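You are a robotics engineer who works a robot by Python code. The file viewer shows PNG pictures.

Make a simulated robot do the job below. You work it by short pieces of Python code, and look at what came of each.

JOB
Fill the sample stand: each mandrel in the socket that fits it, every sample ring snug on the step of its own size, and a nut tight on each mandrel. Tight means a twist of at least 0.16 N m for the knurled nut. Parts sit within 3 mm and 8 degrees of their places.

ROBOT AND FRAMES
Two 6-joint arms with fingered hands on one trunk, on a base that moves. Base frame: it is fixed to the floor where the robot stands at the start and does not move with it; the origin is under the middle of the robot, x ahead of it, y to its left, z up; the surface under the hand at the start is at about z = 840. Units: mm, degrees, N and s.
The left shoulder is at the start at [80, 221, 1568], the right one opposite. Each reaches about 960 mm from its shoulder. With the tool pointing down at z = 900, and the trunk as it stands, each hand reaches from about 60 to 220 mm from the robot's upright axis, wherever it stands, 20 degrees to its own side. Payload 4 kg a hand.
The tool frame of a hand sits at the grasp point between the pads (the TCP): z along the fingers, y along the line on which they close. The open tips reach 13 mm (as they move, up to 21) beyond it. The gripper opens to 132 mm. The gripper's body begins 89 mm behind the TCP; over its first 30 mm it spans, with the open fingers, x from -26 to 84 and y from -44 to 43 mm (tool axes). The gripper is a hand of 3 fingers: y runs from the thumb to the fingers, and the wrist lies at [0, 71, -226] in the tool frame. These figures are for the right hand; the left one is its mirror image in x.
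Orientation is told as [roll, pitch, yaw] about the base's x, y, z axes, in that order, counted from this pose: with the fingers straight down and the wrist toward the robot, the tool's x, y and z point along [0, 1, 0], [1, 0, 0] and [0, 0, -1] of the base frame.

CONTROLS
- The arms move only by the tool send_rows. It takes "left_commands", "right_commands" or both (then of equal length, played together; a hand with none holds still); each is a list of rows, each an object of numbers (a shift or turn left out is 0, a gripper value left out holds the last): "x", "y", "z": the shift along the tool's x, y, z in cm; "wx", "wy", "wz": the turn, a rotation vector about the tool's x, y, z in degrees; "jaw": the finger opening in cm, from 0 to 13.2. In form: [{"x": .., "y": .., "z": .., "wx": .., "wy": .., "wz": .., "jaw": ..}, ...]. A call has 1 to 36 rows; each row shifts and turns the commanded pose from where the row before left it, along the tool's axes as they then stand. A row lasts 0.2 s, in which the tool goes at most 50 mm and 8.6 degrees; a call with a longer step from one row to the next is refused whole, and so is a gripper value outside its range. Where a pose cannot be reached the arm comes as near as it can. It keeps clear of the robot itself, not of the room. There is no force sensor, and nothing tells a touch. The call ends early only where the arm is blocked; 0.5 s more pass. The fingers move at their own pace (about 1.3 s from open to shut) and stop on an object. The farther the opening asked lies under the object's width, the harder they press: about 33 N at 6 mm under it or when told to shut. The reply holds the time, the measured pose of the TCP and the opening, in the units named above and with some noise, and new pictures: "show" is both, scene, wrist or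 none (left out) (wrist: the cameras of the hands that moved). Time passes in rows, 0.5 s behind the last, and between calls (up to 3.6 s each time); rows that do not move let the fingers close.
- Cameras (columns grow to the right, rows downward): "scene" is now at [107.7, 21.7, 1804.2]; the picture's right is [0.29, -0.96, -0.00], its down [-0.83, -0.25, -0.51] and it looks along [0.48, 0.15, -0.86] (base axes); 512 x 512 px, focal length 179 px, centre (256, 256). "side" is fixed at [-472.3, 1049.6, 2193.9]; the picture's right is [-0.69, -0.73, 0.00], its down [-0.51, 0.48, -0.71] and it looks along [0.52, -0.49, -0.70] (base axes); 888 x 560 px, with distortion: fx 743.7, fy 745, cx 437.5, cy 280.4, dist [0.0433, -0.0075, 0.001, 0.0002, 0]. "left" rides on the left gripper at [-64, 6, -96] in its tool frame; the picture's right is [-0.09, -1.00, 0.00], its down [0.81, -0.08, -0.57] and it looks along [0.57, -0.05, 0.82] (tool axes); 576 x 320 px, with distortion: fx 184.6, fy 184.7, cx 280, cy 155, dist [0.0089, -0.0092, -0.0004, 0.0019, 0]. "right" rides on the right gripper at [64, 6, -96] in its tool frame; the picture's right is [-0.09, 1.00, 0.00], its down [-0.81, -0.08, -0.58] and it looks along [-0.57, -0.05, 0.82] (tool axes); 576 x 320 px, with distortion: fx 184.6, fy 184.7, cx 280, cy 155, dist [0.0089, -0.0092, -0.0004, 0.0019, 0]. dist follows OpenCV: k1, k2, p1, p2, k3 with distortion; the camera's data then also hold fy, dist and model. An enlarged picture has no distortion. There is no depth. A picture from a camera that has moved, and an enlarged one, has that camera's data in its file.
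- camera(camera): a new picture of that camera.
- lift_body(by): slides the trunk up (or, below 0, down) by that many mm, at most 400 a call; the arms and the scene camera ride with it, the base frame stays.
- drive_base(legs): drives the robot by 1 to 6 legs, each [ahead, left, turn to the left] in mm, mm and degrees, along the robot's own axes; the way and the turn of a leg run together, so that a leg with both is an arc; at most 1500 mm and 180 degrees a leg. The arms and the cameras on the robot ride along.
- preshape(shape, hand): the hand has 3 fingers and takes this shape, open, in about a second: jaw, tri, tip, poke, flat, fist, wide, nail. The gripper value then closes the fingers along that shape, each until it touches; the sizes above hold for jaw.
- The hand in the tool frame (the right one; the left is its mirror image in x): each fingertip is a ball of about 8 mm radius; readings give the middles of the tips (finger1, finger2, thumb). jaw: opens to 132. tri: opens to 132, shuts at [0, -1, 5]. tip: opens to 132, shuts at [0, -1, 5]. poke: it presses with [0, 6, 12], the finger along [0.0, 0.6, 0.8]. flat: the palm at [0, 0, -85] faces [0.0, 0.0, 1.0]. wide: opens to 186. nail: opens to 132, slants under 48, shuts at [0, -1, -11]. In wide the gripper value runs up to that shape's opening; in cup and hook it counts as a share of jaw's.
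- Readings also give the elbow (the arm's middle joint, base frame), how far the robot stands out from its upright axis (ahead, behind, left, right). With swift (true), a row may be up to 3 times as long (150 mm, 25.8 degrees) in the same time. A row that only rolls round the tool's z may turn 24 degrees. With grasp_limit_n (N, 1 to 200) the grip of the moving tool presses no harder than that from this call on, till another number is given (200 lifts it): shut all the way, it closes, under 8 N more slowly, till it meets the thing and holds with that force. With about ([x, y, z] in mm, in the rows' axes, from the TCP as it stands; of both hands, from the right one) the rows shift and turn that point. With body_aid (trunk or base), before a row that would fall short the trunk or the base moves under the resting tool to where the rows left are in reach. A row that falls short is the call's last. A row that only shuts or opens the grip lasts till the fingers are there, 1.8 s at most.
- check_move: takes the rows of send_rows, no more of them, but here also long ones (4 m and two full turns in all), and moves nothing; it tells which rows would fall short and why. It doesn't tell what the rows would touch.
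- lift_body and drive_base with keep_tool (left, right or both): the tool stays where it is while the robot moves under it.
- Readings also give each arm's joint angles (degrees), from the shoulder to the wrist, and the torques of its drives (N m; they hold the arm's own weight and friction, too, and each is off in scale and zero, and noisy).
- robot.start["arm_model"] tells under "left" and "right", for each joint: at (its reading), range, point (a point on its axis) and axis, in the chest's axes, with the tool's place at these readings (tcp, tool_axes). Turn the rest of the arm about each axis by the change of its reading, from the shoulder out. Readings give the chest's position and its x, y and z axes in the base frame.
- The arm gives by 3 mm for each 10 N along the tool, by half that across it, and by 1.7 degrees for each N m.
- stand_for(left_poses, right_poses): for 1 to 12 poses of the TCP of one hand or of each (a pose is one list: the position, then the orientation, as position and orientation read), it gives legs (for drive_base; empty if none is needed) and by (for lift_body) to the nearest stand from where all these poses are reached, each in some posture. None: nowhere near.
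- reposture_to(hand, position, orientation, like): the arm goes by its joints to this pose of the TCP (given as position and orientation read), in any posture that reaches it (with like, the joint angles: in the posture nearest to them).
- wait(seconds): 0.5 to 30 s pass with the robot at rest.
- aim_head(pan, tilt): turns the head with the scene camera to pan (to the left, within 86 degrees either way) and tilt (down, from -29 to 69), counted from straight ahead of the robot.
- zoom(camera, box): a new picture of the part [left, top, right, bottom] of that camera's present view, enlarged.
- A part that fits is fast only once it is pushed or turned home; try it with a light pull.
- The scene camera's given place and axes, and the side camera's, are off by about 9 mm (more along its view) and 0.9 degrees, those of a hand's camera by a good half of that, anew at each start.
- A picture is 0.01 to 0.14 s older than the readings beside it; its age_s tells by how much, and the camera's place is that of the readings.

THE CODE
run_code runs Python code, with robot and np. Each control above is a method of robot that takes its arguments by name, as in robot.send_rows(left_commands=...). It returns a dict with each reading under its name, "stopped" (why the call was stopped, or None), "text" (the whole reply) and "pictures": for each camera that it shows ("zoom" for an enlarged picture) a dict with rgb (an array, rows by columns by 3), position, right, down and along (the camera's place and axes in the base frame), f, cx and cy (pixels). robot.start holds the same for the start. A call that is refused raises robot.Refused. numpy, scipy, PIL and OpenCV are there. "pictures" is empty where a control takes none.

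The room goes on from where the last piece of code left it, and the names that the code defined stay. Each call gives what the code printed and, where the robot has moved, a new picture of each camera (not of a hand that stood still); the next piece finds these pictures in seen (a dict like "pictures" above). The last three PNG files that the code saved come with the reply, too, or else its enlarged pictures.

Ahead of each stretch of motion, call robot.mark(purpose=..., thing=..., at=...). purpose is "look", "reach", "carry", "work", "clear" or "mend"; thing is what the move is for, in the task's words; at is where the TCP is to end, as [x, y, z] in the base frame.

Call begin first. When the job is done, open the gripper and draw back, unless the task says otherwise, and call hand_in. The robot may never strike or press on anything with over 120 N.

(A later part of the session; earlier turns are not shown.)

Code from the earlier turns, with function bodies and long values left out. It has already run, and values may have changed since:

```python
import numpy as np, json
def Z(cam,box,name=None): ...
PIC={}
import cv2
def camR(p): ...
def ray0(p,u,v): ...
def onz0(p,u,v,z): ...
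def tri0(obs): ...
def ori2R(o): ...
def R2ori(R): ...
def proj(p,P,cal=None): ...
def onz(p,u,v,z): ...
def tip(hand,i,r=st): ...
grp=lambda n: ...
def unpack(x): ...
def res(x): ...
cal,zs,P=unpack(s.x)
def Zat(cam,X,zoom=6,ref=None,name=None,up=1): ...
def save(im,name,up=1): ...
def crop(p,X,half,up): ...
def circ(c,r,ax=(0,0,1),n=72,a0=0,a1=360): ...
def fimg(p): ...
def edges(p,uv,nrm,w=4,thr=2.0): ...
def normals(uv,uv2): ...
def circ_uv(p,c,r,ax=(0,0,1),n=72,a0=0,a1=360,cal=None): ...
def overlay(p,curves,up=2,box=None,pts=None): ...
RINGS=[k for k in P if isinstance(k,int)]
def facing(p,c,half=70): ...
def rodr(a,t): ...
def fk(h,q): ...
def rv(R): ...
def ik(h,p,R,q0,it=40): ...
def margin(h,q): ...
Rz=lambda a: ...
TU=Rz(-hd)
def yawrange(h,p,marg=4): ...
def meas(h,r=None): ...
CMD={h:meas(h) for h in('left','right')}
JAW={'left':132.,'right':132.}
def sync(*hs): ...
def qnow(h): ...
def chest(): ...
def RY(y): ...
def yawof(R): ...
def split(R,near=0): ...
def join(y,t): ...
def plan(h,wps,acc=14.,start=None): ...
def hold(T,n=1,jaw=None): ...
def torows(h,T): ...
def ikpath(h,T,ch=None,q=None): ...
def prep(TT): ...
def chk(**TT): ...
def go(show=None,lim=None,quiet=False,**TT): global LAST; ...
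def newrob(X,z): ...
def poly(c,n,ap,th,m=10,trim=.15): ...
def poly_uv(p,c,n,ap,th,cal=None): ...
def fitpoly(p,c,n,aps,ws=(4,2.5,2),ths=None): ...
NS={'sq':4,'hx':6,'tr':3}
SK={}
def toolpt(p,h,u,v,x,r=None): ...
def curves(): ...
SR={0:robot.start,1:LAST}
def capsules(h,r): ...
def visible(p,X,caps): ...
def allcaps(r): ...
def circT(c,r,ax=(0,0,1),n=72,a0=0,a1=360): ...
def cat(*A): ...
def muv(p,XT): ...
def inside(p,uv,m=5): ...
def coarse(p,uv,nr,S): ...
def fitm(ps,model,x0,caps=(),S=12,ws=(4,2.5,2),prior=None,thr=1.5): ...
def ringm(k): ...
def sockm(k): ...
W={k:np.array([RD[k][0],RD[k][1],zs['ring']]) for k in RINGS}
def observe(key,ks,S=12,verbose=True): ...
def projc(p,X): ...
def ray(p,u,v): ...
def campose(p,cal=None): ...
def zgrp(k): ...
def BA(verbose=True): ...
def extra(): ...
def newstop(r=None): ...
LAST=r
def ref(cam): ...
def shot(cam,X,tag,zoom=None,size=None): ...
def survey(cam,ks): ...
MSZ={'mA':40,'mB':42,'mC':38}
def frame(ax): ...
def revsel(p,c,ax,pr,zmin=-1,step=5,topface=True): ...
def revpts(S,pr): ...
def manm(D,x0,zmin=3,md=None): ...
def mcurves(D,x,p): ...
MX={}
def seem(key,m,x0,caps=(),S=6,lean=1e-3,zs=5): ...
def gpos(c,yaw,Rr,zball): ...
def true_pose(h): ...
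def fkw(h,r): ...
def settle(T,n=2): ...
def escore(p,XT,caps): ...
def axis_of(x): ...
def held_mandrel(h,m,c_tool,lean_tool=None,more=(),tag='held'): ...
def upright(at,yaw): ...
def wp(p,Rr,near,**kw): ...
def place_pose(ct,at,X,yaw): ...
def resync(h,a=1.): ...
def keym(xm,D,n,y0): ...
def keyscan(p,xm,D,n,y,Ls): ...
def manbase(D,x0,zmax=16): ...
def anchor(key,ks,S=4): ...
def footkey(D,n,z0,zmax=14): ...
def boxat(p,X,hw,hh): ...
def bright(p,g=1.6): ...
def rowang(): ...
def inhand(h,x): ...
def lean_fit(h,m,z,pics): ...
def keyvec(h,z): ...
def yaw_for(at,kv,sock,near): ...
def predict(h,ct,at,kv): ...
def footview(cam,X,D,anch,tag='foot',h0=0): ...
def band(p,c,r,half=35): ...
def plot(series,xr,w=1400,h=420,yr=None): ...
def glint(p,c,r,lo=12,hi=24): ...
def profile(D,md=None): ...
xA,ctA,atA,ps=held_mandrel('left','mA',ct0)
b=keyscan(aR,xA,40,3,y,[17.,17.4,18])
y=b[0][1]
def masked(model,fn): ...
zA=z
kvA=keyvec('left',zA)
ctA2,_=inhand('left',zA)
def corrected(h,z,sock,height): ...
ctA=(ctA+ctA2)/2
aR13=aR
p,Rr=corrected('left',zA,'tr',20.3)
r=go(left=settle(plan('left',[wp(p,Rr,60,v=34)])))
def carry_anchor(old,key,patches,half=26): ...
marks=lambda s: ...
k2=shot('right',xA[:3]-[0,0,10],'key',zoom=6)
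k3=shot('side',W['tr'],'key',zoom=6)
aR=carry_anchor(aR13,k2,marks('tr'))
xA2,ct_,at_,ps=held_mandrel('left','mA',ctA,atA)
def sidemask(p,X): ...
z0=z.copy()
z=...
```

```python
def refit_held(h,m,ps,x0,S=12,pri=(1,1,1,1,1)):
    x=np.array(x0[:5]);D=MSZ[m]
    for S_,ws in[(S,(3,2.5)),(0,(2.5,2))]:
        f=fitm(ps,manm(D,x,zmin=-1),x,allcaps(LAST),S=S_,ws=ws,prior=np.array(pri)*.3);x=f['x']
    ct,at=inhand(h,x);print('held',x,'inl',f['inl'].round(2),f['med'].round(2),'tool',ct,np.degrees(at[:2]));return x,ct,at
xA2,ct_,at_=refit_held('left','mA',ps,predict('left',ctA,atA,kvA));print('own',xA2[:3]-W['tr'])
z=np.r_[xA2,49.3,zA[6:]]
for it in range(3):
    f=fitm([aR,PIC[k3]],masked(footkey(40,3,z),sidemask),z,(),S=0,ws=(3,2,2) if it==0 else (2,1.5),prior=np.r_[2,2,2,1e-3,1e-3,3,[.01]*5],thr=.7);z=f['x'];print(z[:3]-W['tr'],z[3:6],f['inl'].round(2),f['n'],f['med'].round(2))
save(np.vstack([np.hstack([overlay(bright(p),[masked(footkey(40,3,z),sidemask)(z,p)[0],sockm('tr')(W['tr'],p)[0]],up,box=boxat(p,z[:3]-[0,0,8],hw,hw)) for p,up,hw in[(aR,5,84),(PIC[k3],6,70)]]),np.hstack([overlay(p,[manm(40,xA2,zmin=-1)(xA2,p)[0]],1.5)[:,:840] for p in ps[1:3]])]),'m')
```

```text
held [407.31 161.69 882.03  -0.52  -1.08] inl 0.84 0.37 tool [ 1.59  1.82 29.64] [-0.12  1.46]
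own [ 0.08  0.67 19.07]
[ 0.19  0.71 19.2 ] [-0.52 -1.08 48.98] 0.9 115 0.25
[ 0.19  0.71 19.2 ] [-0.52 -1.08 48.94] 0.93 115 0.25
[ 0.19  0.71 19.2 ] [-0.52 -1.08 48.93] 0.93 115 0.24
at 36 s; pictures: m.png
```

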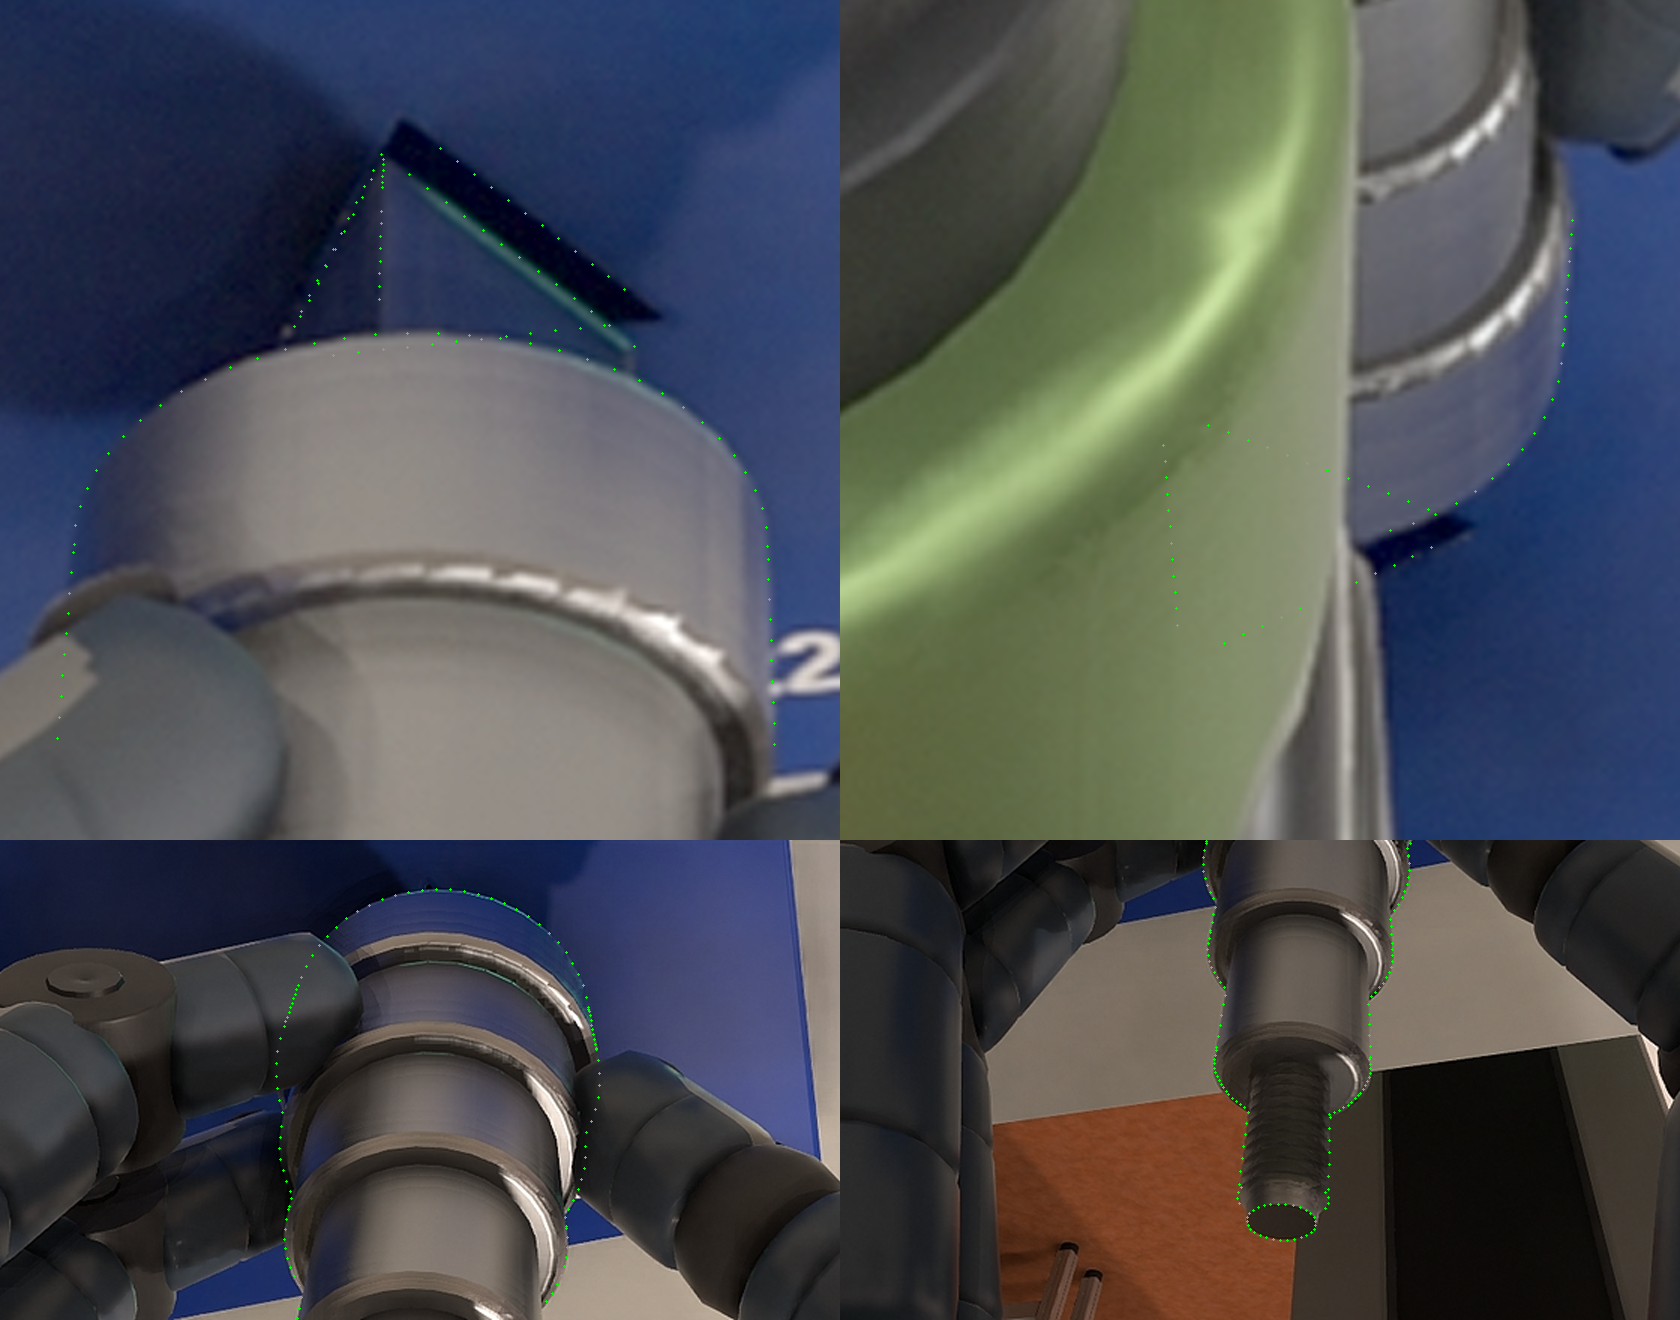

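```python
z[:3]=(z[:3]+xA2[:3])/2
p1,R1=corrected('left',z,'tr',19.0);print(p1-CMD['left'][0]);off0=meas('left')[0]-CMD['left'][0]
T=[(p1,R1,None),(p1,R1,None)]+[(p1-[0,0,d],R1,None) for d in(1.5,3.5,6,8.5)]
robot.mark(purpose='carry',thing='40 mandrel into the triangular socket',at=(p1-[0,0,19]).tolist())
r=go(left=T);newstop();print(r['left_fingertips'],r['left_joint torques'],SR[max(SR)-1]['left_joint torques'])
def foot_h(cam,sock,D,old,h0):
    k=shot(cam,W[sock]+[0,0,25],'foot',zoom=6);a=carry_anchor(old,k,marks(sock));best=None
    for hh in h0:
        z=np.r_[W[sock]+[0,0,hh],0,0];f=fitm([a],manbase(D,z,12),z,(),S=0,ws=(3,2),prior=np.array([.05,.05,3,1e-3,1e-3]))
        if f and(best is None or f['inl']*f['n']>best['inl']*best['n']):best=f
    print('foot',best['x'][:3]-W[sock],best['inl'].round(2));return a,best['x']
a,x=foot_h('right','tr',40,aR13,np.arange(8,19,1.5))
if x[2]-W['tr'][2]<13.5:
    robot.mark(purpose='work',thing='press the 40 mandrel home',at=(p1-[0,0,19]).tolist())
    r=go(left=[(p1-[0,0,d],R1,None) for d in(12,15.5,19,22,24.5,24.5)]);newstop();print(r['left_joint torques'])
    a,x=foot_h('right','tr',40,aR13,np.arange(-1,9,1.5))
save(overlay(bright(a),[manbase(40,x,12)(x,a)[0]],2),'m')
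```

```text
[ 0.14 -0.13 -0.07]
t 38.3 left [407.3 157.6 903.6] off [ 0.71 -2.29 -0.39] [ 0.03 -0.4   0.26] w 29.2
[[-12.3, 18.9, 4.0], [12.2, 22.0, 3.6], [0.1, -19.5, 2.2]] [-0.5, 6.3, -1.41, 9.34, 0.15, 0.4, 0.04] [-1.44, 6.78, -1.42, 9.29, 0.35, 0.45, 0.07]
carry anchor [[1.93, 0.37], [1.82, 0.28]]
foot [ 0.02  0.04 10.94] 0.94
t 39.7 left [406.4 157.7 891.7] off [-0.19 -2.19  3.71] [-0.03 -0.49  0.25] w 29.2
[-1.66, 4.1, -1.45, 6.22, -0.46, 1.18, -0.09]
carry anchor [[-2.85, 3.96]]
foot [ 0.   -0.    0.16] 0.88
at 40 s; pictures: scene, left, side, m.png
```

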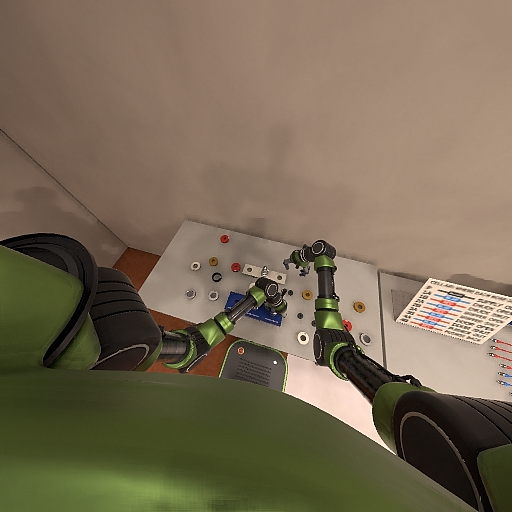

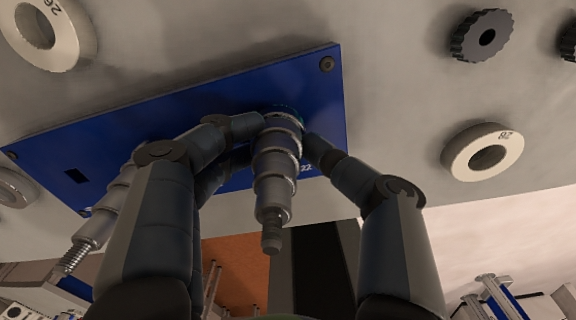

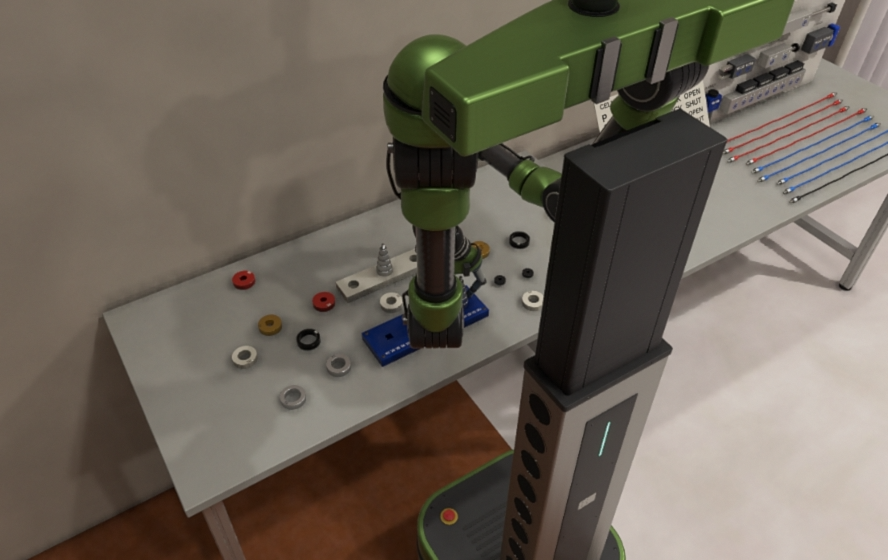

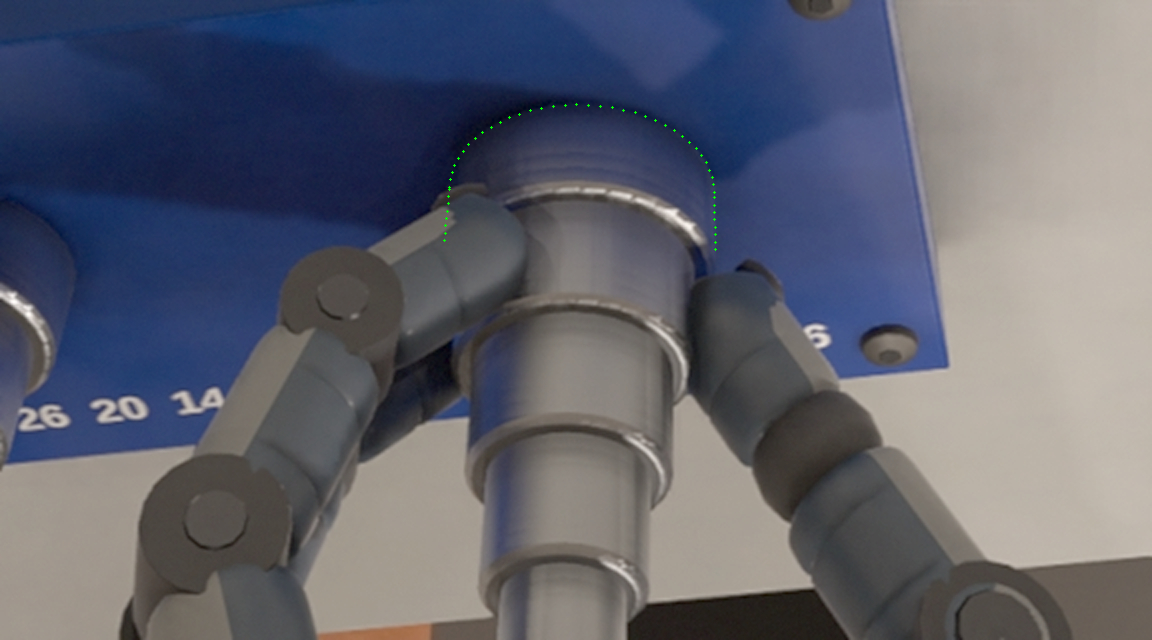

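```python
def hand_balls(h,p,Rr,jaw):
    B=[];a=jaw/2+8;sx=1 if h=='right' else -1
    for x,s in[(12,1),(-12,1),(0,-1)]:
        tp=np.array([x,s*a,5.]);kn=np.array([x,s*np.interp(a,[8,20,39,75],[42,48,55,56]),-48]);j2=np.array([x,s*np.interp(a,[8,39,75],[25,49,69]),-14]);bs=np.array([x,s*30,-85])
        B+=[(tp,8.5),((tp+j2)/2,9),(j2,10),((j2+kn)/2,11),(kn,13),((kn+bs)/2,13),(bs,14)]
    B+=[(np.array([0,y,-117.]),31) for y in(-14,14)]+[(np.array([sx*70,6,-104.]),18),(np.array([-sx*45,0,-120.]),14),(np.array([0,20,-160.]),42),(np.array([0,45,-195.]),42)]
    return np.array([p+Rr@b for b,_ in B]),np.array([r_ for _,r_ in B])
def arm_balls(h,q):
    c,A=chest();_,_,pts,_=fk(h,q);pts=pts@A.T+c;el,wr,sh=pts[2],pts[4],pts[1]
    return np.array([sh+(el-sh)*s for s in np.linspace(.3,1,6)]+[el+(wr-el)*s for s in np.linspace(.12,1,9)]),np.array([52]*5+[68]+[52]*3+[40]*3+[48,55,58])
STAND={'hx':[38,0],'tr':[40,0]};RACK={'mB':42}   # socket: [size, rings on it]
ONTABLE=set(RINGS)|{'n1','n2','n3'};ZT=W[26][2]-15
def cone_dist(X,c,D,nr=0):
    pr=profile(D);zz=np.arange(0,95,2.);rr=np.interp(zz,pr[:,1],pr[:,0]);rr=np.where(zz<16*nr,28,rr)
    rho=np.hypot(X[:,0]-c[0],X[:,1]-c[1]);return np.hypot(np.maximum(rho[:,None]-rr,0),X[:,2:3]-c[2]-zz).min(1)
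def clear(skip=(),**TT):
    TT=prep(TT);n=len(next(iter(TT.values())));S={};out={}
    for h in('left','right'):
        T=TT.get(h) or hold(CMD[h],n);Q,E=ikpath(h,T);j=JAW[h];S[h]=[]
        if h in TT: out[h+' ik']=(round(E.max(),1),round(min(margin(h,q) for q in Q),1))
        for (p,Rr,jj),q in zip(T,Q):
            j=jj if jj is not None else j;a=hand_balls(h,p,Rr,j);b=arm_balls(h,q);S[h].append((np.vstack([a[0],b[0]]),np.r_[a[1],b[1]]))
    def put(k,d,i):
        if k not in out or d<out[k][0]: out[k]=(round(float(d),1),i)
    for i in range(n):
        (A,ra),(B,rb)=S['left'][i],S['right'][i];put('arms',(np.linalg.norm(A[:,None]-B[None],axis=2)-ra[:,None]-rb[None]).min(),i)
        for h in TT:
            X,rr=S[h][i];put('wall',(822-(X@TU)[:,0]-rr).min(),i)
            for s,(D,nr) in STAND.items():
                if (h,s) not in skip: put(h[0]+'-'+s,(cone_dist(X,W[s],D,nr)-rr).min(),i)
            for m,D in RACK.items():
                if (h,m) not in skip: put(h[0]+'-'+m,(cone_dist(X,MX[m][:3],D)-rr).min(),i)
            for k in ONTABLE:
                if (h,k) in skip: continue
                c=W.get(k,P[k]);put(h[0]+'-parts',(np.hypot(np.maximum(np.hypot(X[:,0]-c[0],X[:,1]-c[1])-(28 if k in RINGS else 15),0),np.maximum(X[:,2]-c[2],0))-rr).min(),i)
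            Y=(X-W['hx'])@TU;put(h[0]+'-stand',(np.linalg.norm(np.maximum(np.c_[abs(Y[:,0])-50,abs(Y[:,1])-150,Y[:,2]-.5],0),axis=1)-rr).min(),i)
    print(n,'rows',{k:v for k,v in out.items() if v[0]<60});return out
pH,RP=CMD['left'];pH=pH+[0,0,5]
Tl=[(pH,RP,None),(pH,RP,58)]
Tl+=plan('left',[dict(d=[0,0,92],v=35,b=18),dict(p=[500,400,983],yaw=105,tilt=(0,0),b=50,jaw=76),dict(p=[*W[40][:2],930],yaw=135,tilt=(0,0))],start=(pH,RP))
gB=np.r_[621.7,222.3,860.4];g=gpos(gB,-106,18,gB[2]+25.5)
Tr=hold(CMD['right'],9)+plan('right',[dict(p=[g[0],g[1],985],yaw=-106,tilt=(0,0),jaw=60,b=22),dict(p=g,v=25)])
clear(left=Tl,right=settle(Tr));chk(left=Tl,right=settle(Tr));
```

```text
21 rows {'left ik': (np.float64(0.0), np.float64(24.2)), 'right ik': (np.float64(0.0), np.float64(30.8)), 'l-hx': (15.1, 6), 'l-tr': (-6.1, 0), 'l-stand': (15.2, 1), 'r-mB': (12.3, 20)}
left 21 rows; ik err 0.0 margin 24.2 end [ 28.  -3.  93.  36. -72. 112.] max dq 8.4
right 21 rows; ik err 0.0 margin 30.8 end [-27.  28.  45.  41. -56. 104.] max dq 6.3
every row is in reach
left fingertips at the last pose, as now bent (base frame): [[575.0, 515.0, 925.0], [556.0, 500.0, 925.0], [593.0, 479.0, 926.0]]
right fingertips at the last pose, as now bent (base frame): [[623.0, 186.0, 886.0], [600.0, 193.0, 886.0], [632.0, 260.0, 887.0]]
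at 40 s; pictures: scene, side
```

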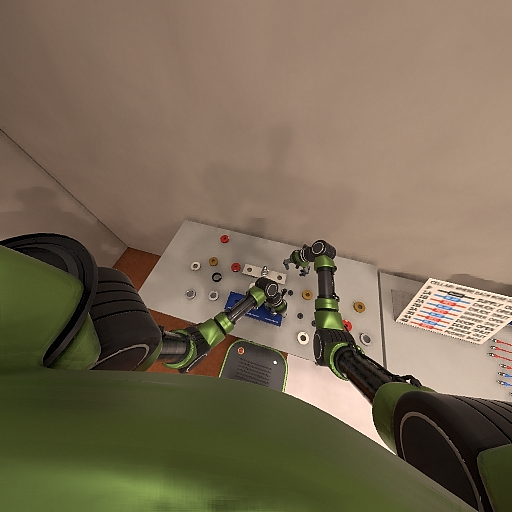

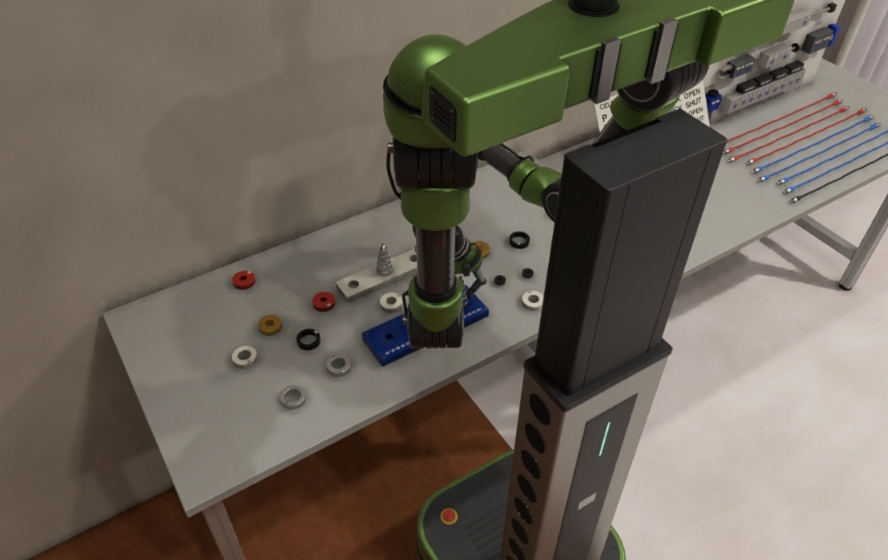

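```python
robot.mark(purpose='reach',thing='42 mandrel (square socket)',at=g.tolist())
r=go(left=Tl,right=settle(Tr));newstop()
survey('left',['sq',32,26,40,36,16]);survey('right',['sq',26,16,22]);BA(False)
print('true off',{h:(true_pose(h)[0]-CMD[h][0]).round(2) for h in CMD})
key=shot('right',gB+[0,0,45],'mB',size=(24,52));f=seem(key,'mB',np.r_[gB,0,0],allcaps(LAST),S=14,zs=.3);xB=f['x'];print(xB,f['inl'],'in tool',inhand('right',xB)[0])
save(overlay(PIC[key],mcurves(42,xB,PIC[key]),2),'m')
```

```text
t 45.6 left [580.  493.4 928.6] off [ 1.75 -1.65 -1.4 ] [-0.07  0.07  0.1 ] w 75.6
t 45.6 right [622.4 224.  890.4] off [ 0.43  0.77 -0.2 ] [ 0.01 -0.32  0.2 ] w 59.7
left [('sq', [-3.4, 4.9]), (26, [-4.0, 4.9]), (40, [-2.4, 5.4])]
right [('sq', [1.3, 7.3]), (16, [-3.0, 4.0])]
true off {'left': array([ 2.52, -1.43, -1.91]), 'right': array([ 0.56,  1.14, -1.3 ])}
[621.18 221.85 860.51   0.     0.  ] 0.8412698412698413 in tool [-0.78  2.83 28.78]
at 46 s; pictures: scene, right, left, side, m.png
```

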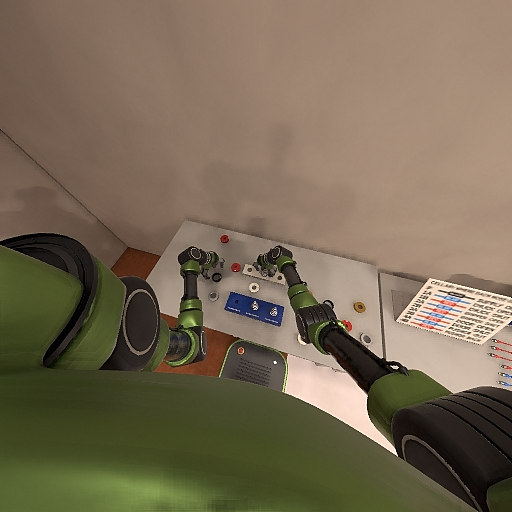

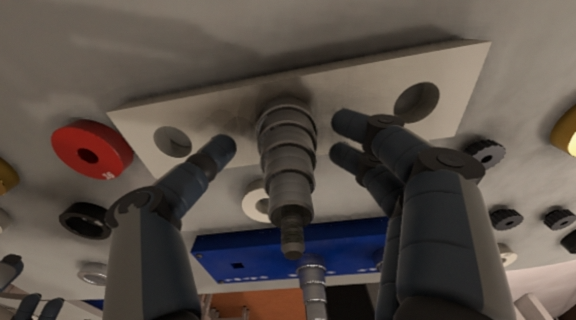

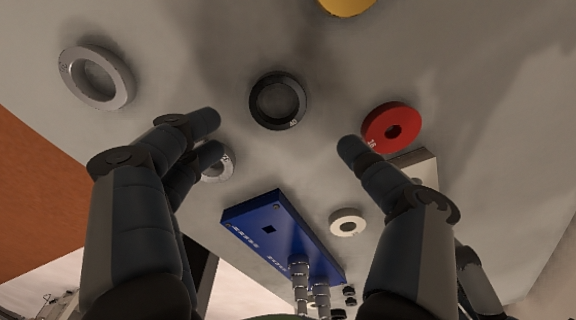

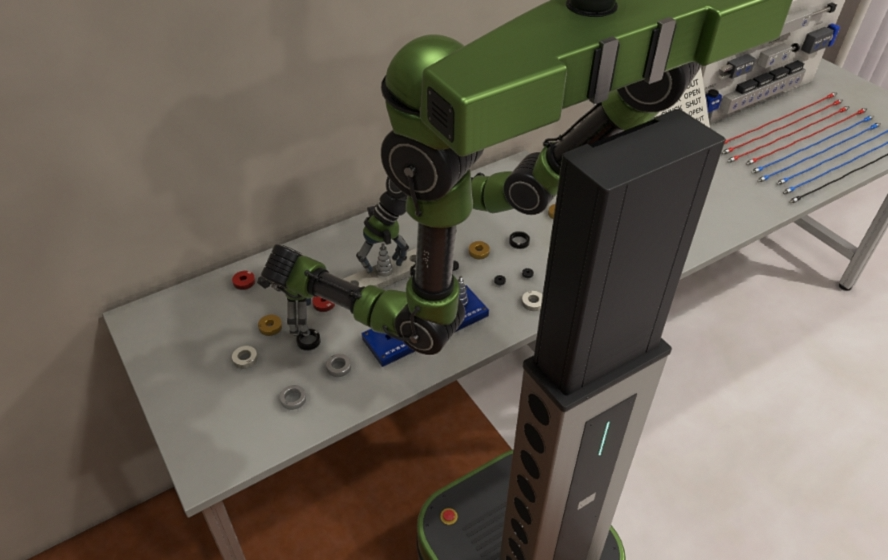

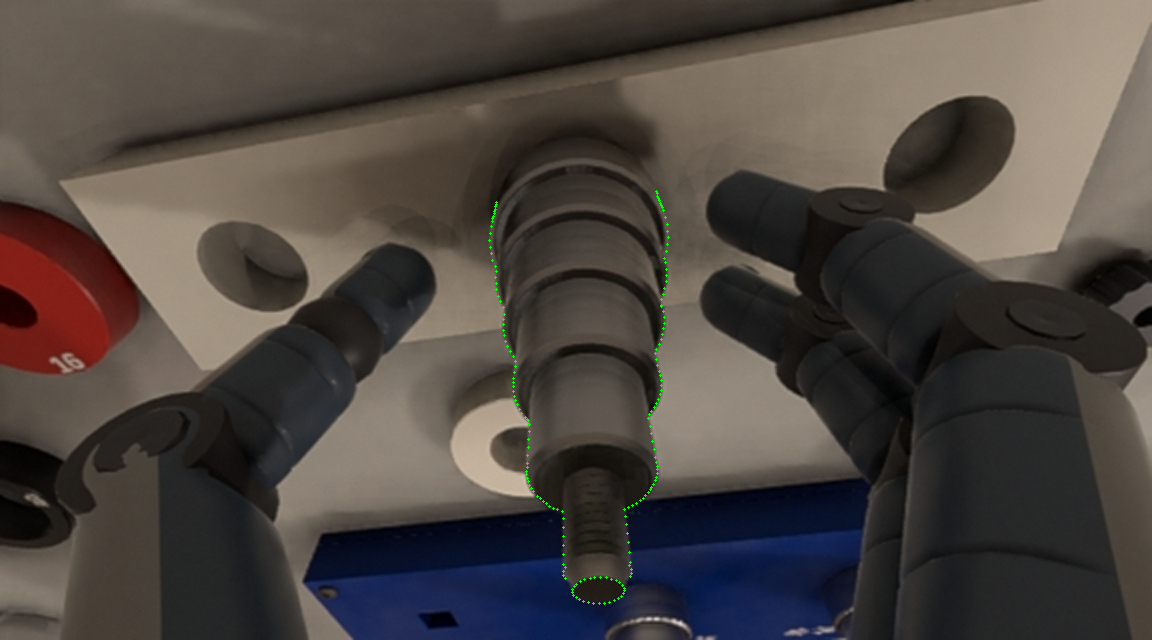

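```python
ct,_=inhand('right',xB);p0,Rr=CMD['right'];p1=p0+Rr@(ct-[-.3,1.0,30.0])
T=[(p1,Rr,48),(p1,Rr,None),(p1,Rr,22)]+hold((p1,Rr),1)
at0=np.r_[np.radians([.7,2.7]),-1];at0/=np.linalg.norm(at0);ct0=np.array([-1.,.8,29.3])
p,Rr2=place_pose(ct0,at0,W['sq']+[0,0,36],-82)
pm=p*.7+p1*.3;pm[2]=948
T+=plan('right',[dict(d=[0,0,20],v=8,b=0),dict(d=[0,0,38],v=30,b=28),wp(pm,Rr2,-82,b=45,v=44),wp(p,Rr2,-82,v=30)],start=(p1,Rr))
RACK={};o=clear(right=T)
assert min(v[0] for k,v in o.items() if 'ik' not in k)>8 and o['right ik'][0]<1
robot.mark(purpose='carry',thing='42 mandrel to the square socket',at=p.tolist())
r=go(right=settle(T),show='wrist');newstop();print(r['right_fingertips'])
survey('left',['sq',26,40,36,16]);survey('right',[26,32,36,40,28]);BA(False)
xB,ctB,atB,ps=held_mandrel('right','mB',ct0)
k2=shot('left',xB[:3]-[0,0,14],'key',zoom=6);k3=shot('side',xB[:3]-[0,0,10],'key',zoom=6)
aL=anchor(k2,['sq'])
b=keyscan(aL,xB,42,4,np.array([0,17.1,7.7,7.7,14.4,0,0.]),[16.5,17.1,17.7]);print([(round(s,2),q[:2]) for s,q in b[:4]]);y=b[0][1]
z=np.r_[xB,y[:5],0]
for it in range(3):
    f=fitm([aL],footkey(42,4,z),z,(),S=4 if it==0 else 0,ws=(3,2,2) if it==0 else (2,1.5),prior=np.r_[.3,.3,.3,1e-3,1e-3,10,.3,1,1,1,.05],thr=.7);z=f['x'];print(z[:3]-W['sq'],z[3:],f['inl'].round(2),f['n'],f['med'].round(2))
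print('own camera',xB[:3]-W['sq']);zB=z
save(np.vstack([np.hstack([overlay(bright(p),[footkey(42,4,z)(z,p)[0],sockm('sq')(W['sq'],p)[0]],up,box=boxat(p,z[:3]-[0,0,14],hw,hw)) for p,up,hw in[(aL,3,140),(PIC[k3],6,70)]]),np.hstack([overlay(p,[manm(42,xB,zmin=-1)(xB,p)[0]],1.5)[:,:840] for p in ps[1:3]])]),'m')
```

```text
16 rows {'right ik': (np.float64(0.0), np.float64(41.3)), 'r-hx': (41.7, 13), 'r-stand': (50.4, 15)}
t 50.0 right [444.3 359.7 928.4] off [-0.55  0.48  0.05] [-0.13 -0.52  0.04] w 31.0
[[12.2, 22.0, 5.2], [-12.3, 21.5, 4.0], [0.4, -21.0, 2.1]]
left [('sq', [-2.9, 3.7]), (26, [-2.9, 3.4]), (40, [-2.1, 2.8])]
right [(32, [3.9, 2.8])]
held [441.82 356.63 897.04   3.28   1.24] inl 0.66 0.61 tool [-4.03  1.61 31.31] [4.62 2.11]
anchor 18l_key [-0.09 -0.24 -0.35] 48
[(np.float64(1.63), array([ 0. , 16.5])), (np.float64(1.62), array([ 0. , 17.1])), (np.float64(1.55), array([88. , 16.5])), (np.float64(1.55), array([88. , 17.1]))]
[-2.   -0.14 33.37] [ 3.28  1.24  1.85 16.49  7.39  7.65 13.8   0.04] 0.67 69 0.74
[-1.8  -0.14 33.29] [ 3.28  1.24  2.5  16.4   7.25  7.8  14.02  0.08] 0.81 69 0.47
[-1.61 -0.23 33.22] [ 3.28  1.24  3.47 16.45  6.9   7.96 13.73  0.09] 0.71 72 0.5
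own camera [-2.57 -0.11 33.85]
at 50 s; pictures: scene, right, side, m.png
```

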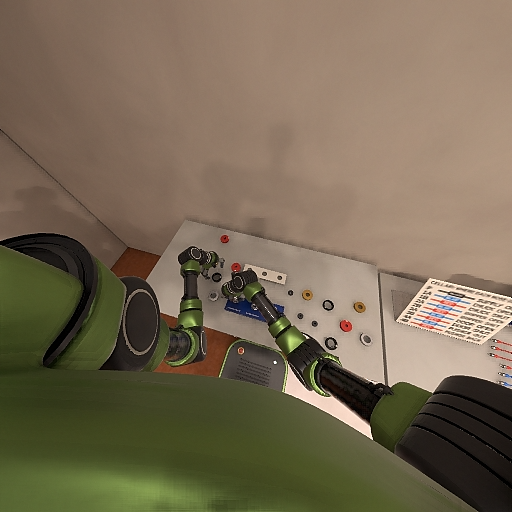

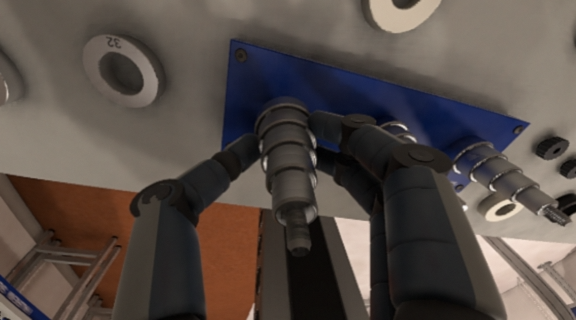

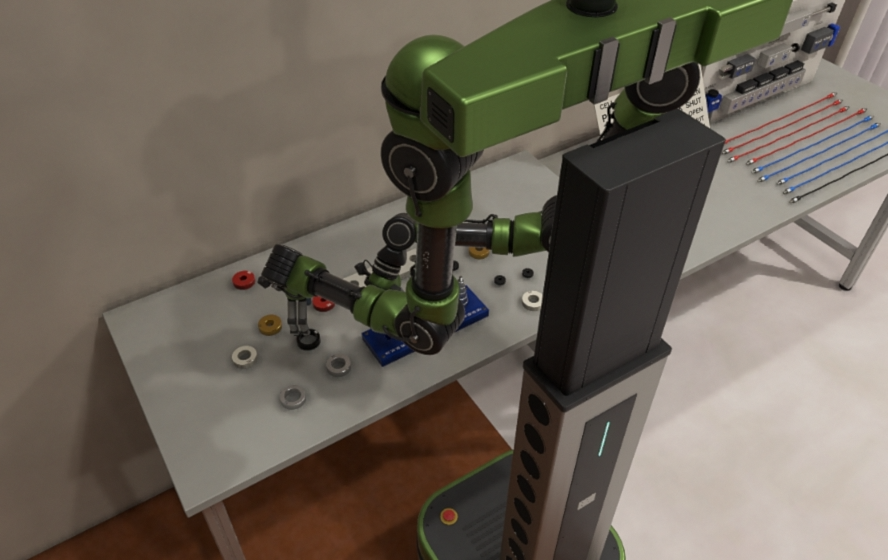

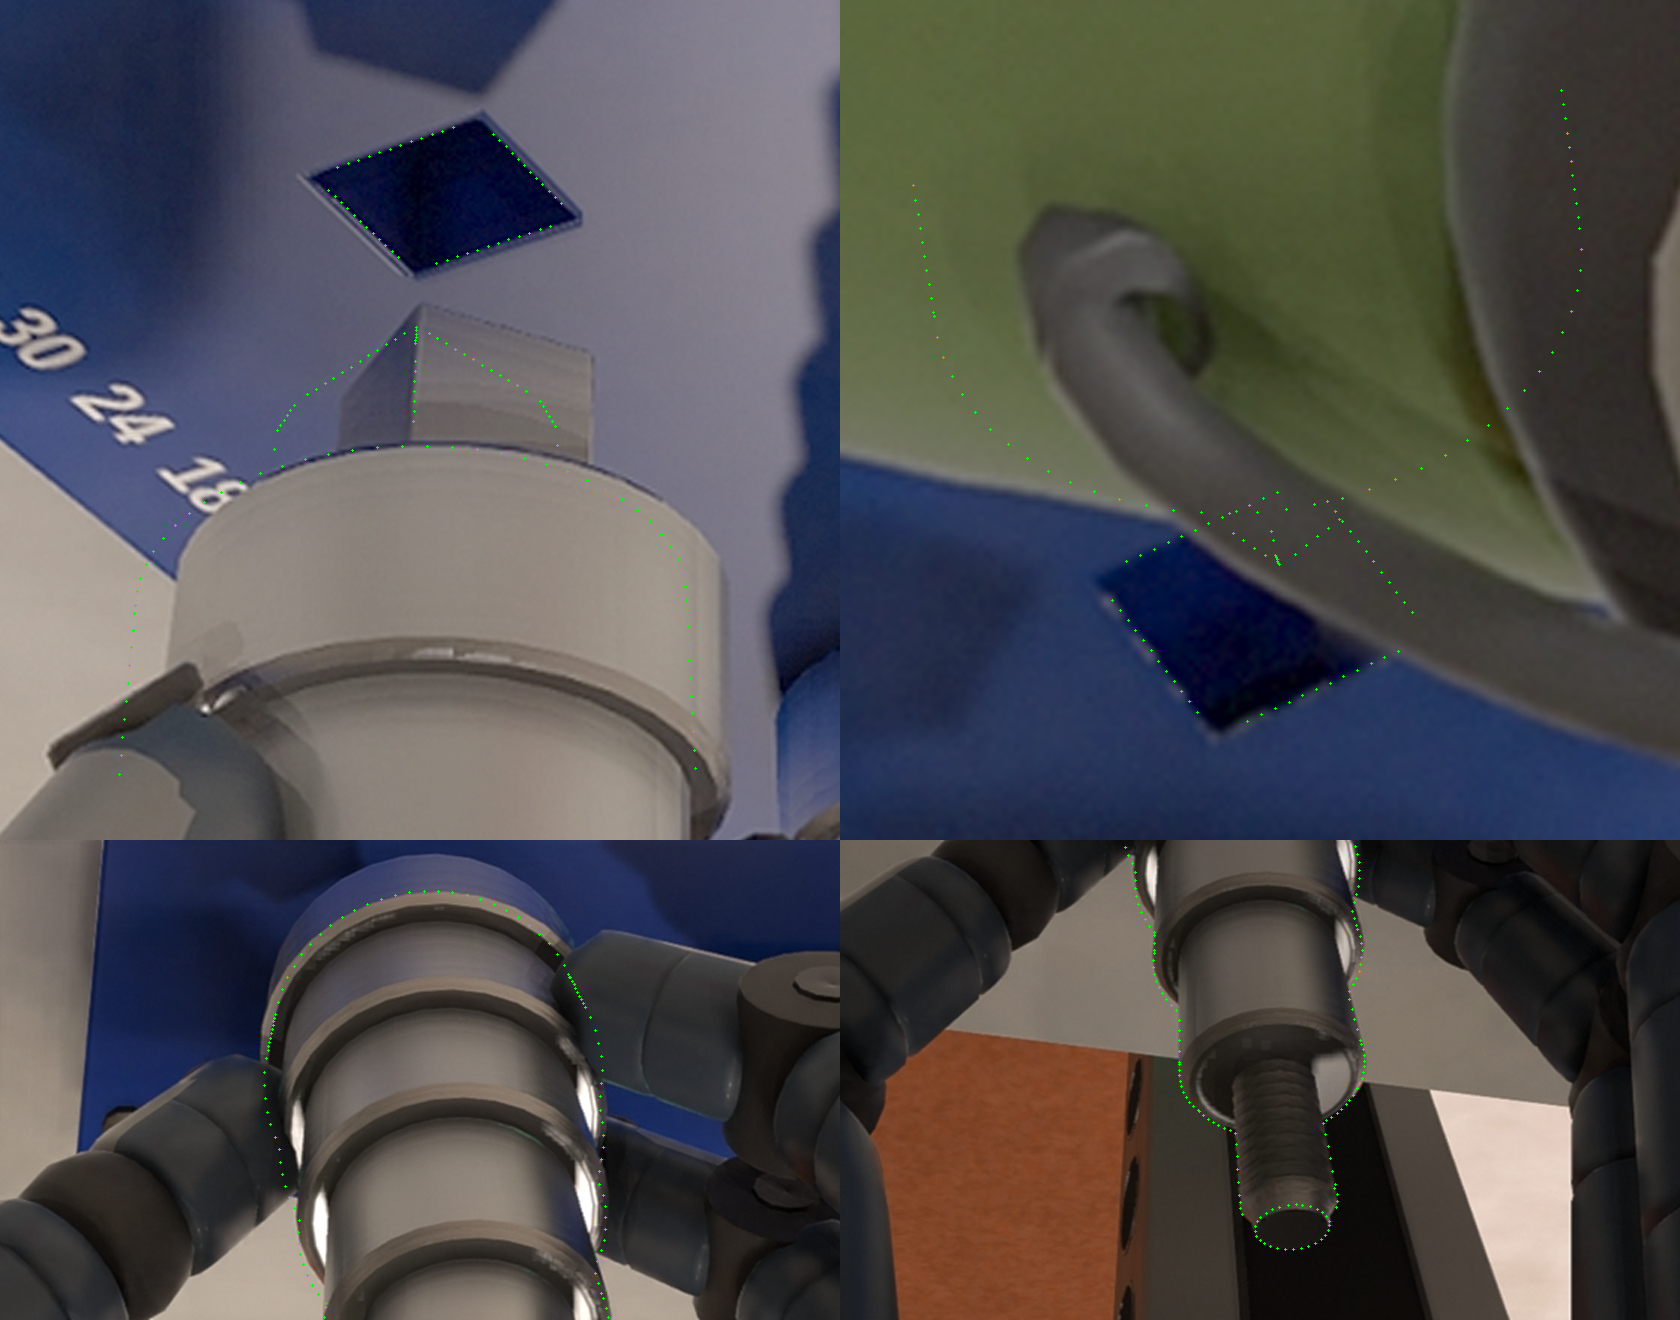

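```python
t,Rr=true_pose('right');best=None
for dx,lx,ly in[(0,.7,2.5),(1,-1,2.),(1.5,-2,2),(0.5,0,1.5)]:
    a_=np.r_[np.radians([lx,ly]),-1];ax=Rr@a_;x0=np.r_[t+Rr@(ct0+[dx,.4,0]),np.degrees(ax[:2]/ax[2])]
    x,ct,at=refit_held('right','mB',ps,x0,S=10,pri=(2,2,2,2,2));print(x[:3]-W['sq'])
xB,ctB,atB=x,ct,at
z0=np.r_[xB,0,17.1,7.7,7.7,14.4,0]
f=fitm([aL],manbase(42,z0[:5],12),z0[:5],(),S=8,prior=np.r_[.3,.3,.3,1e-3,1e-3]);print('left',f['x'][:3]-W['sq'],f['inl']);xl=f['x']
b=keyscan(aL,xl,42,4,np.array([0,17.1,7.7,7.7,14.4,0,0.]),[16.5,17.1,17.7]);print([(round(s,2),q[:2]) for s,q in b[:4]]);y=b[0][1]
z=np.r_[xl,y[:5],0]
for it in range(3):
    f=fitm([aL],footkey(42,4,z),z,(),S=0,ws=(3,2,2) if it==0 else (2,1.5),prior=np.r_[.1,.1,.1,1e-3,1e-3,10,.3,1,1,1,.05],thr=.7);z=f['x'];print(z[:3]-W['sq'],z[3:],f['inl'].round(2),f['n'],f['med'].round(2))
zB=z
save(np.vstack([np.hstack([overlay(bright(p),[footkey(42,4,z)(z,p)[0],sockm('sq')(W['sq'],p)[0]],up,box=boxat(p,z[:3]-[0,0,14],hw,hw)) for p,up,hw in[(aL,3,140),(PIC[k3],6,70)]]),np.hstack([overlay(p,[manm(42,xB,zmin=-1)(xB,p)[0]],1.5)[:,:840] for p in ps[1:3]])]),'m')
```

```text
held [442.24 357.63 898.55   2.05   0.42] inl 0.59 0.84 tool [-3.44  0.76 29.77] [3.3  2.75]
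[-2.15  0.89 35.36]
held [446.93 357.03 897.13  -0.25   0.95] inl 0.82 0.29 tool [ 1.08  1.92 31.35] [1.09 1.92]
[ 2.53  0.3  33.94]
held [446.99 357.09 897.11  -0.87   0.77] inl 0.78 0.41 tool [ 1.15  1.87 31.37] [0.46 2.01]
[ 2.6   0.36 33.92]
held [442.67 356.36 897.14   0.06   1.56] inl 0.58 0.83 tool [-3.23  2.   31.25] [1.48 1.36]
[-1.72 -0.38 33.95]
left [ 0.55 -1.63 32.77] 0.6530612244897959
[(np.float64(2.36), array([20. , 16.5])), (np.float64(2.24), array([20. , 17.1])), (np.float64(2.23), array([22. , 16.5])), (np.float64(2.07), array([22. , 17.1]))]
[ 0.64 -1.69 32.72] [ 0.06  1.56 20.67 16.34  7.81  7.75 13.74 -0.02] 0.82 107 0.36
[ 0.71 -1.73 32.67] [ 0.06  1.56 21.2  16.26  7.81  7.7  13.71 -0.04] 0.87 107 0.39
[ 0.74 -1.74 32.65] [ 0.06  1.56 21.43 16.23  7.81  7.68 13.7  -0.06] 0.86 107 0.37
at 50 s; pictures: m.png
```

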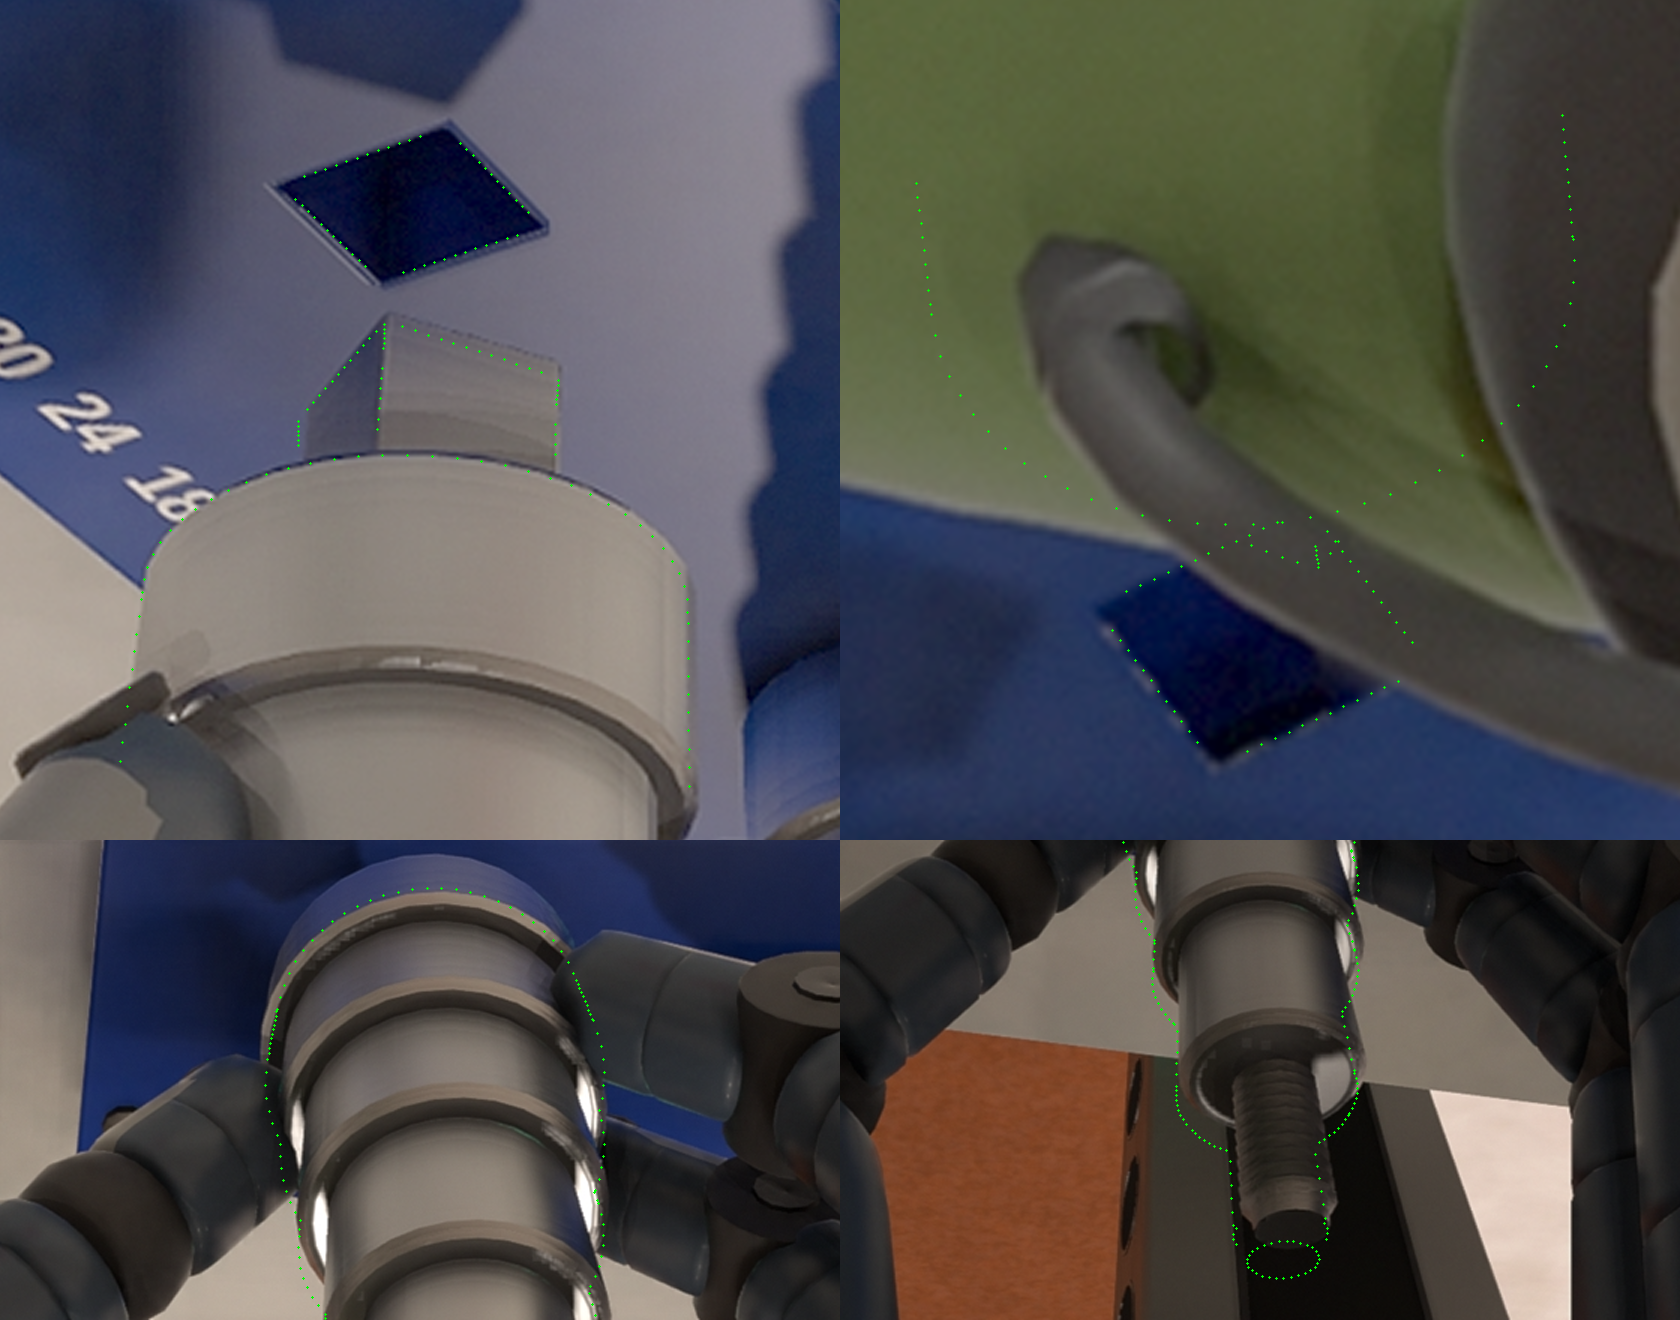

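```python
xB,ctB,atB=refit_held('right','mB',ps,[446.93,357.03,897.13,-.25,.95],S=0,pri=(2,2,2,2,2))
z=np.r_[xB,21.5,17.1,7.7,7.7,14.4,0]
for it in range(3):
    f=fitm([aL],footkey(42,4,z),z,(),S=4 if it==0 else 0,ws=(3,2,2) if it==0 else (2,1.5),prior=np.r_[.1,.1,.1,1e-3,1e-3,10,.3,1,1,1,.05],thr=.7);z=f['x'];print(z[:3]-W['sq'],z[3:],f['inl'].round(2),f['n'],f['med'].round(2))
zB=z;print('own',xB[:3]-W['sq'])
k6=shot('scene',z[:3]+[0,0,10],'man',zoom=6)
save(np.vstack([np.hstack([overlay(bright(p),[footkey(42,4,z)(z,p)[0],sockm('sq')(W['sq'],p)[0]],up,box=boxat(p,z[:3]-[0,0,14],hw,hw)) for p,up,hw in[(aL,3,140),(PIC[k6],6,70)]]),np.hstack([overlay(p,[manm(42,xB,zmin=-1)(xB,p)[0]],1.5)[:,:840] for p in ps[1:3]])]),'m')
```

```text
held [446.8  357.06 896.74  -0.07   0.94] inl 0.84 0.29 tool [ 0.95  1.86 31.73] [1.27 1.95]
[ 2.56  0.01 33.76] [-0.07  0.94 22.03 17.48  7.03  7.58 14.57 -0.06] 0.83 110 0.45
[ 2.61 -0.07 33.81] [-0.07  0.94 22.67 17.54  7.07  7.53 14.68 -0.05] 0.93 110 0.22
[ 2.65 -0.12 33.84] [-0.07  0.94 22.88 17.51  7.16  7.56 14.82 -0.03] 0.95 110 0.23
own [ 2.4   0.33 33.55]
at 50 s; pictures: m.png
```

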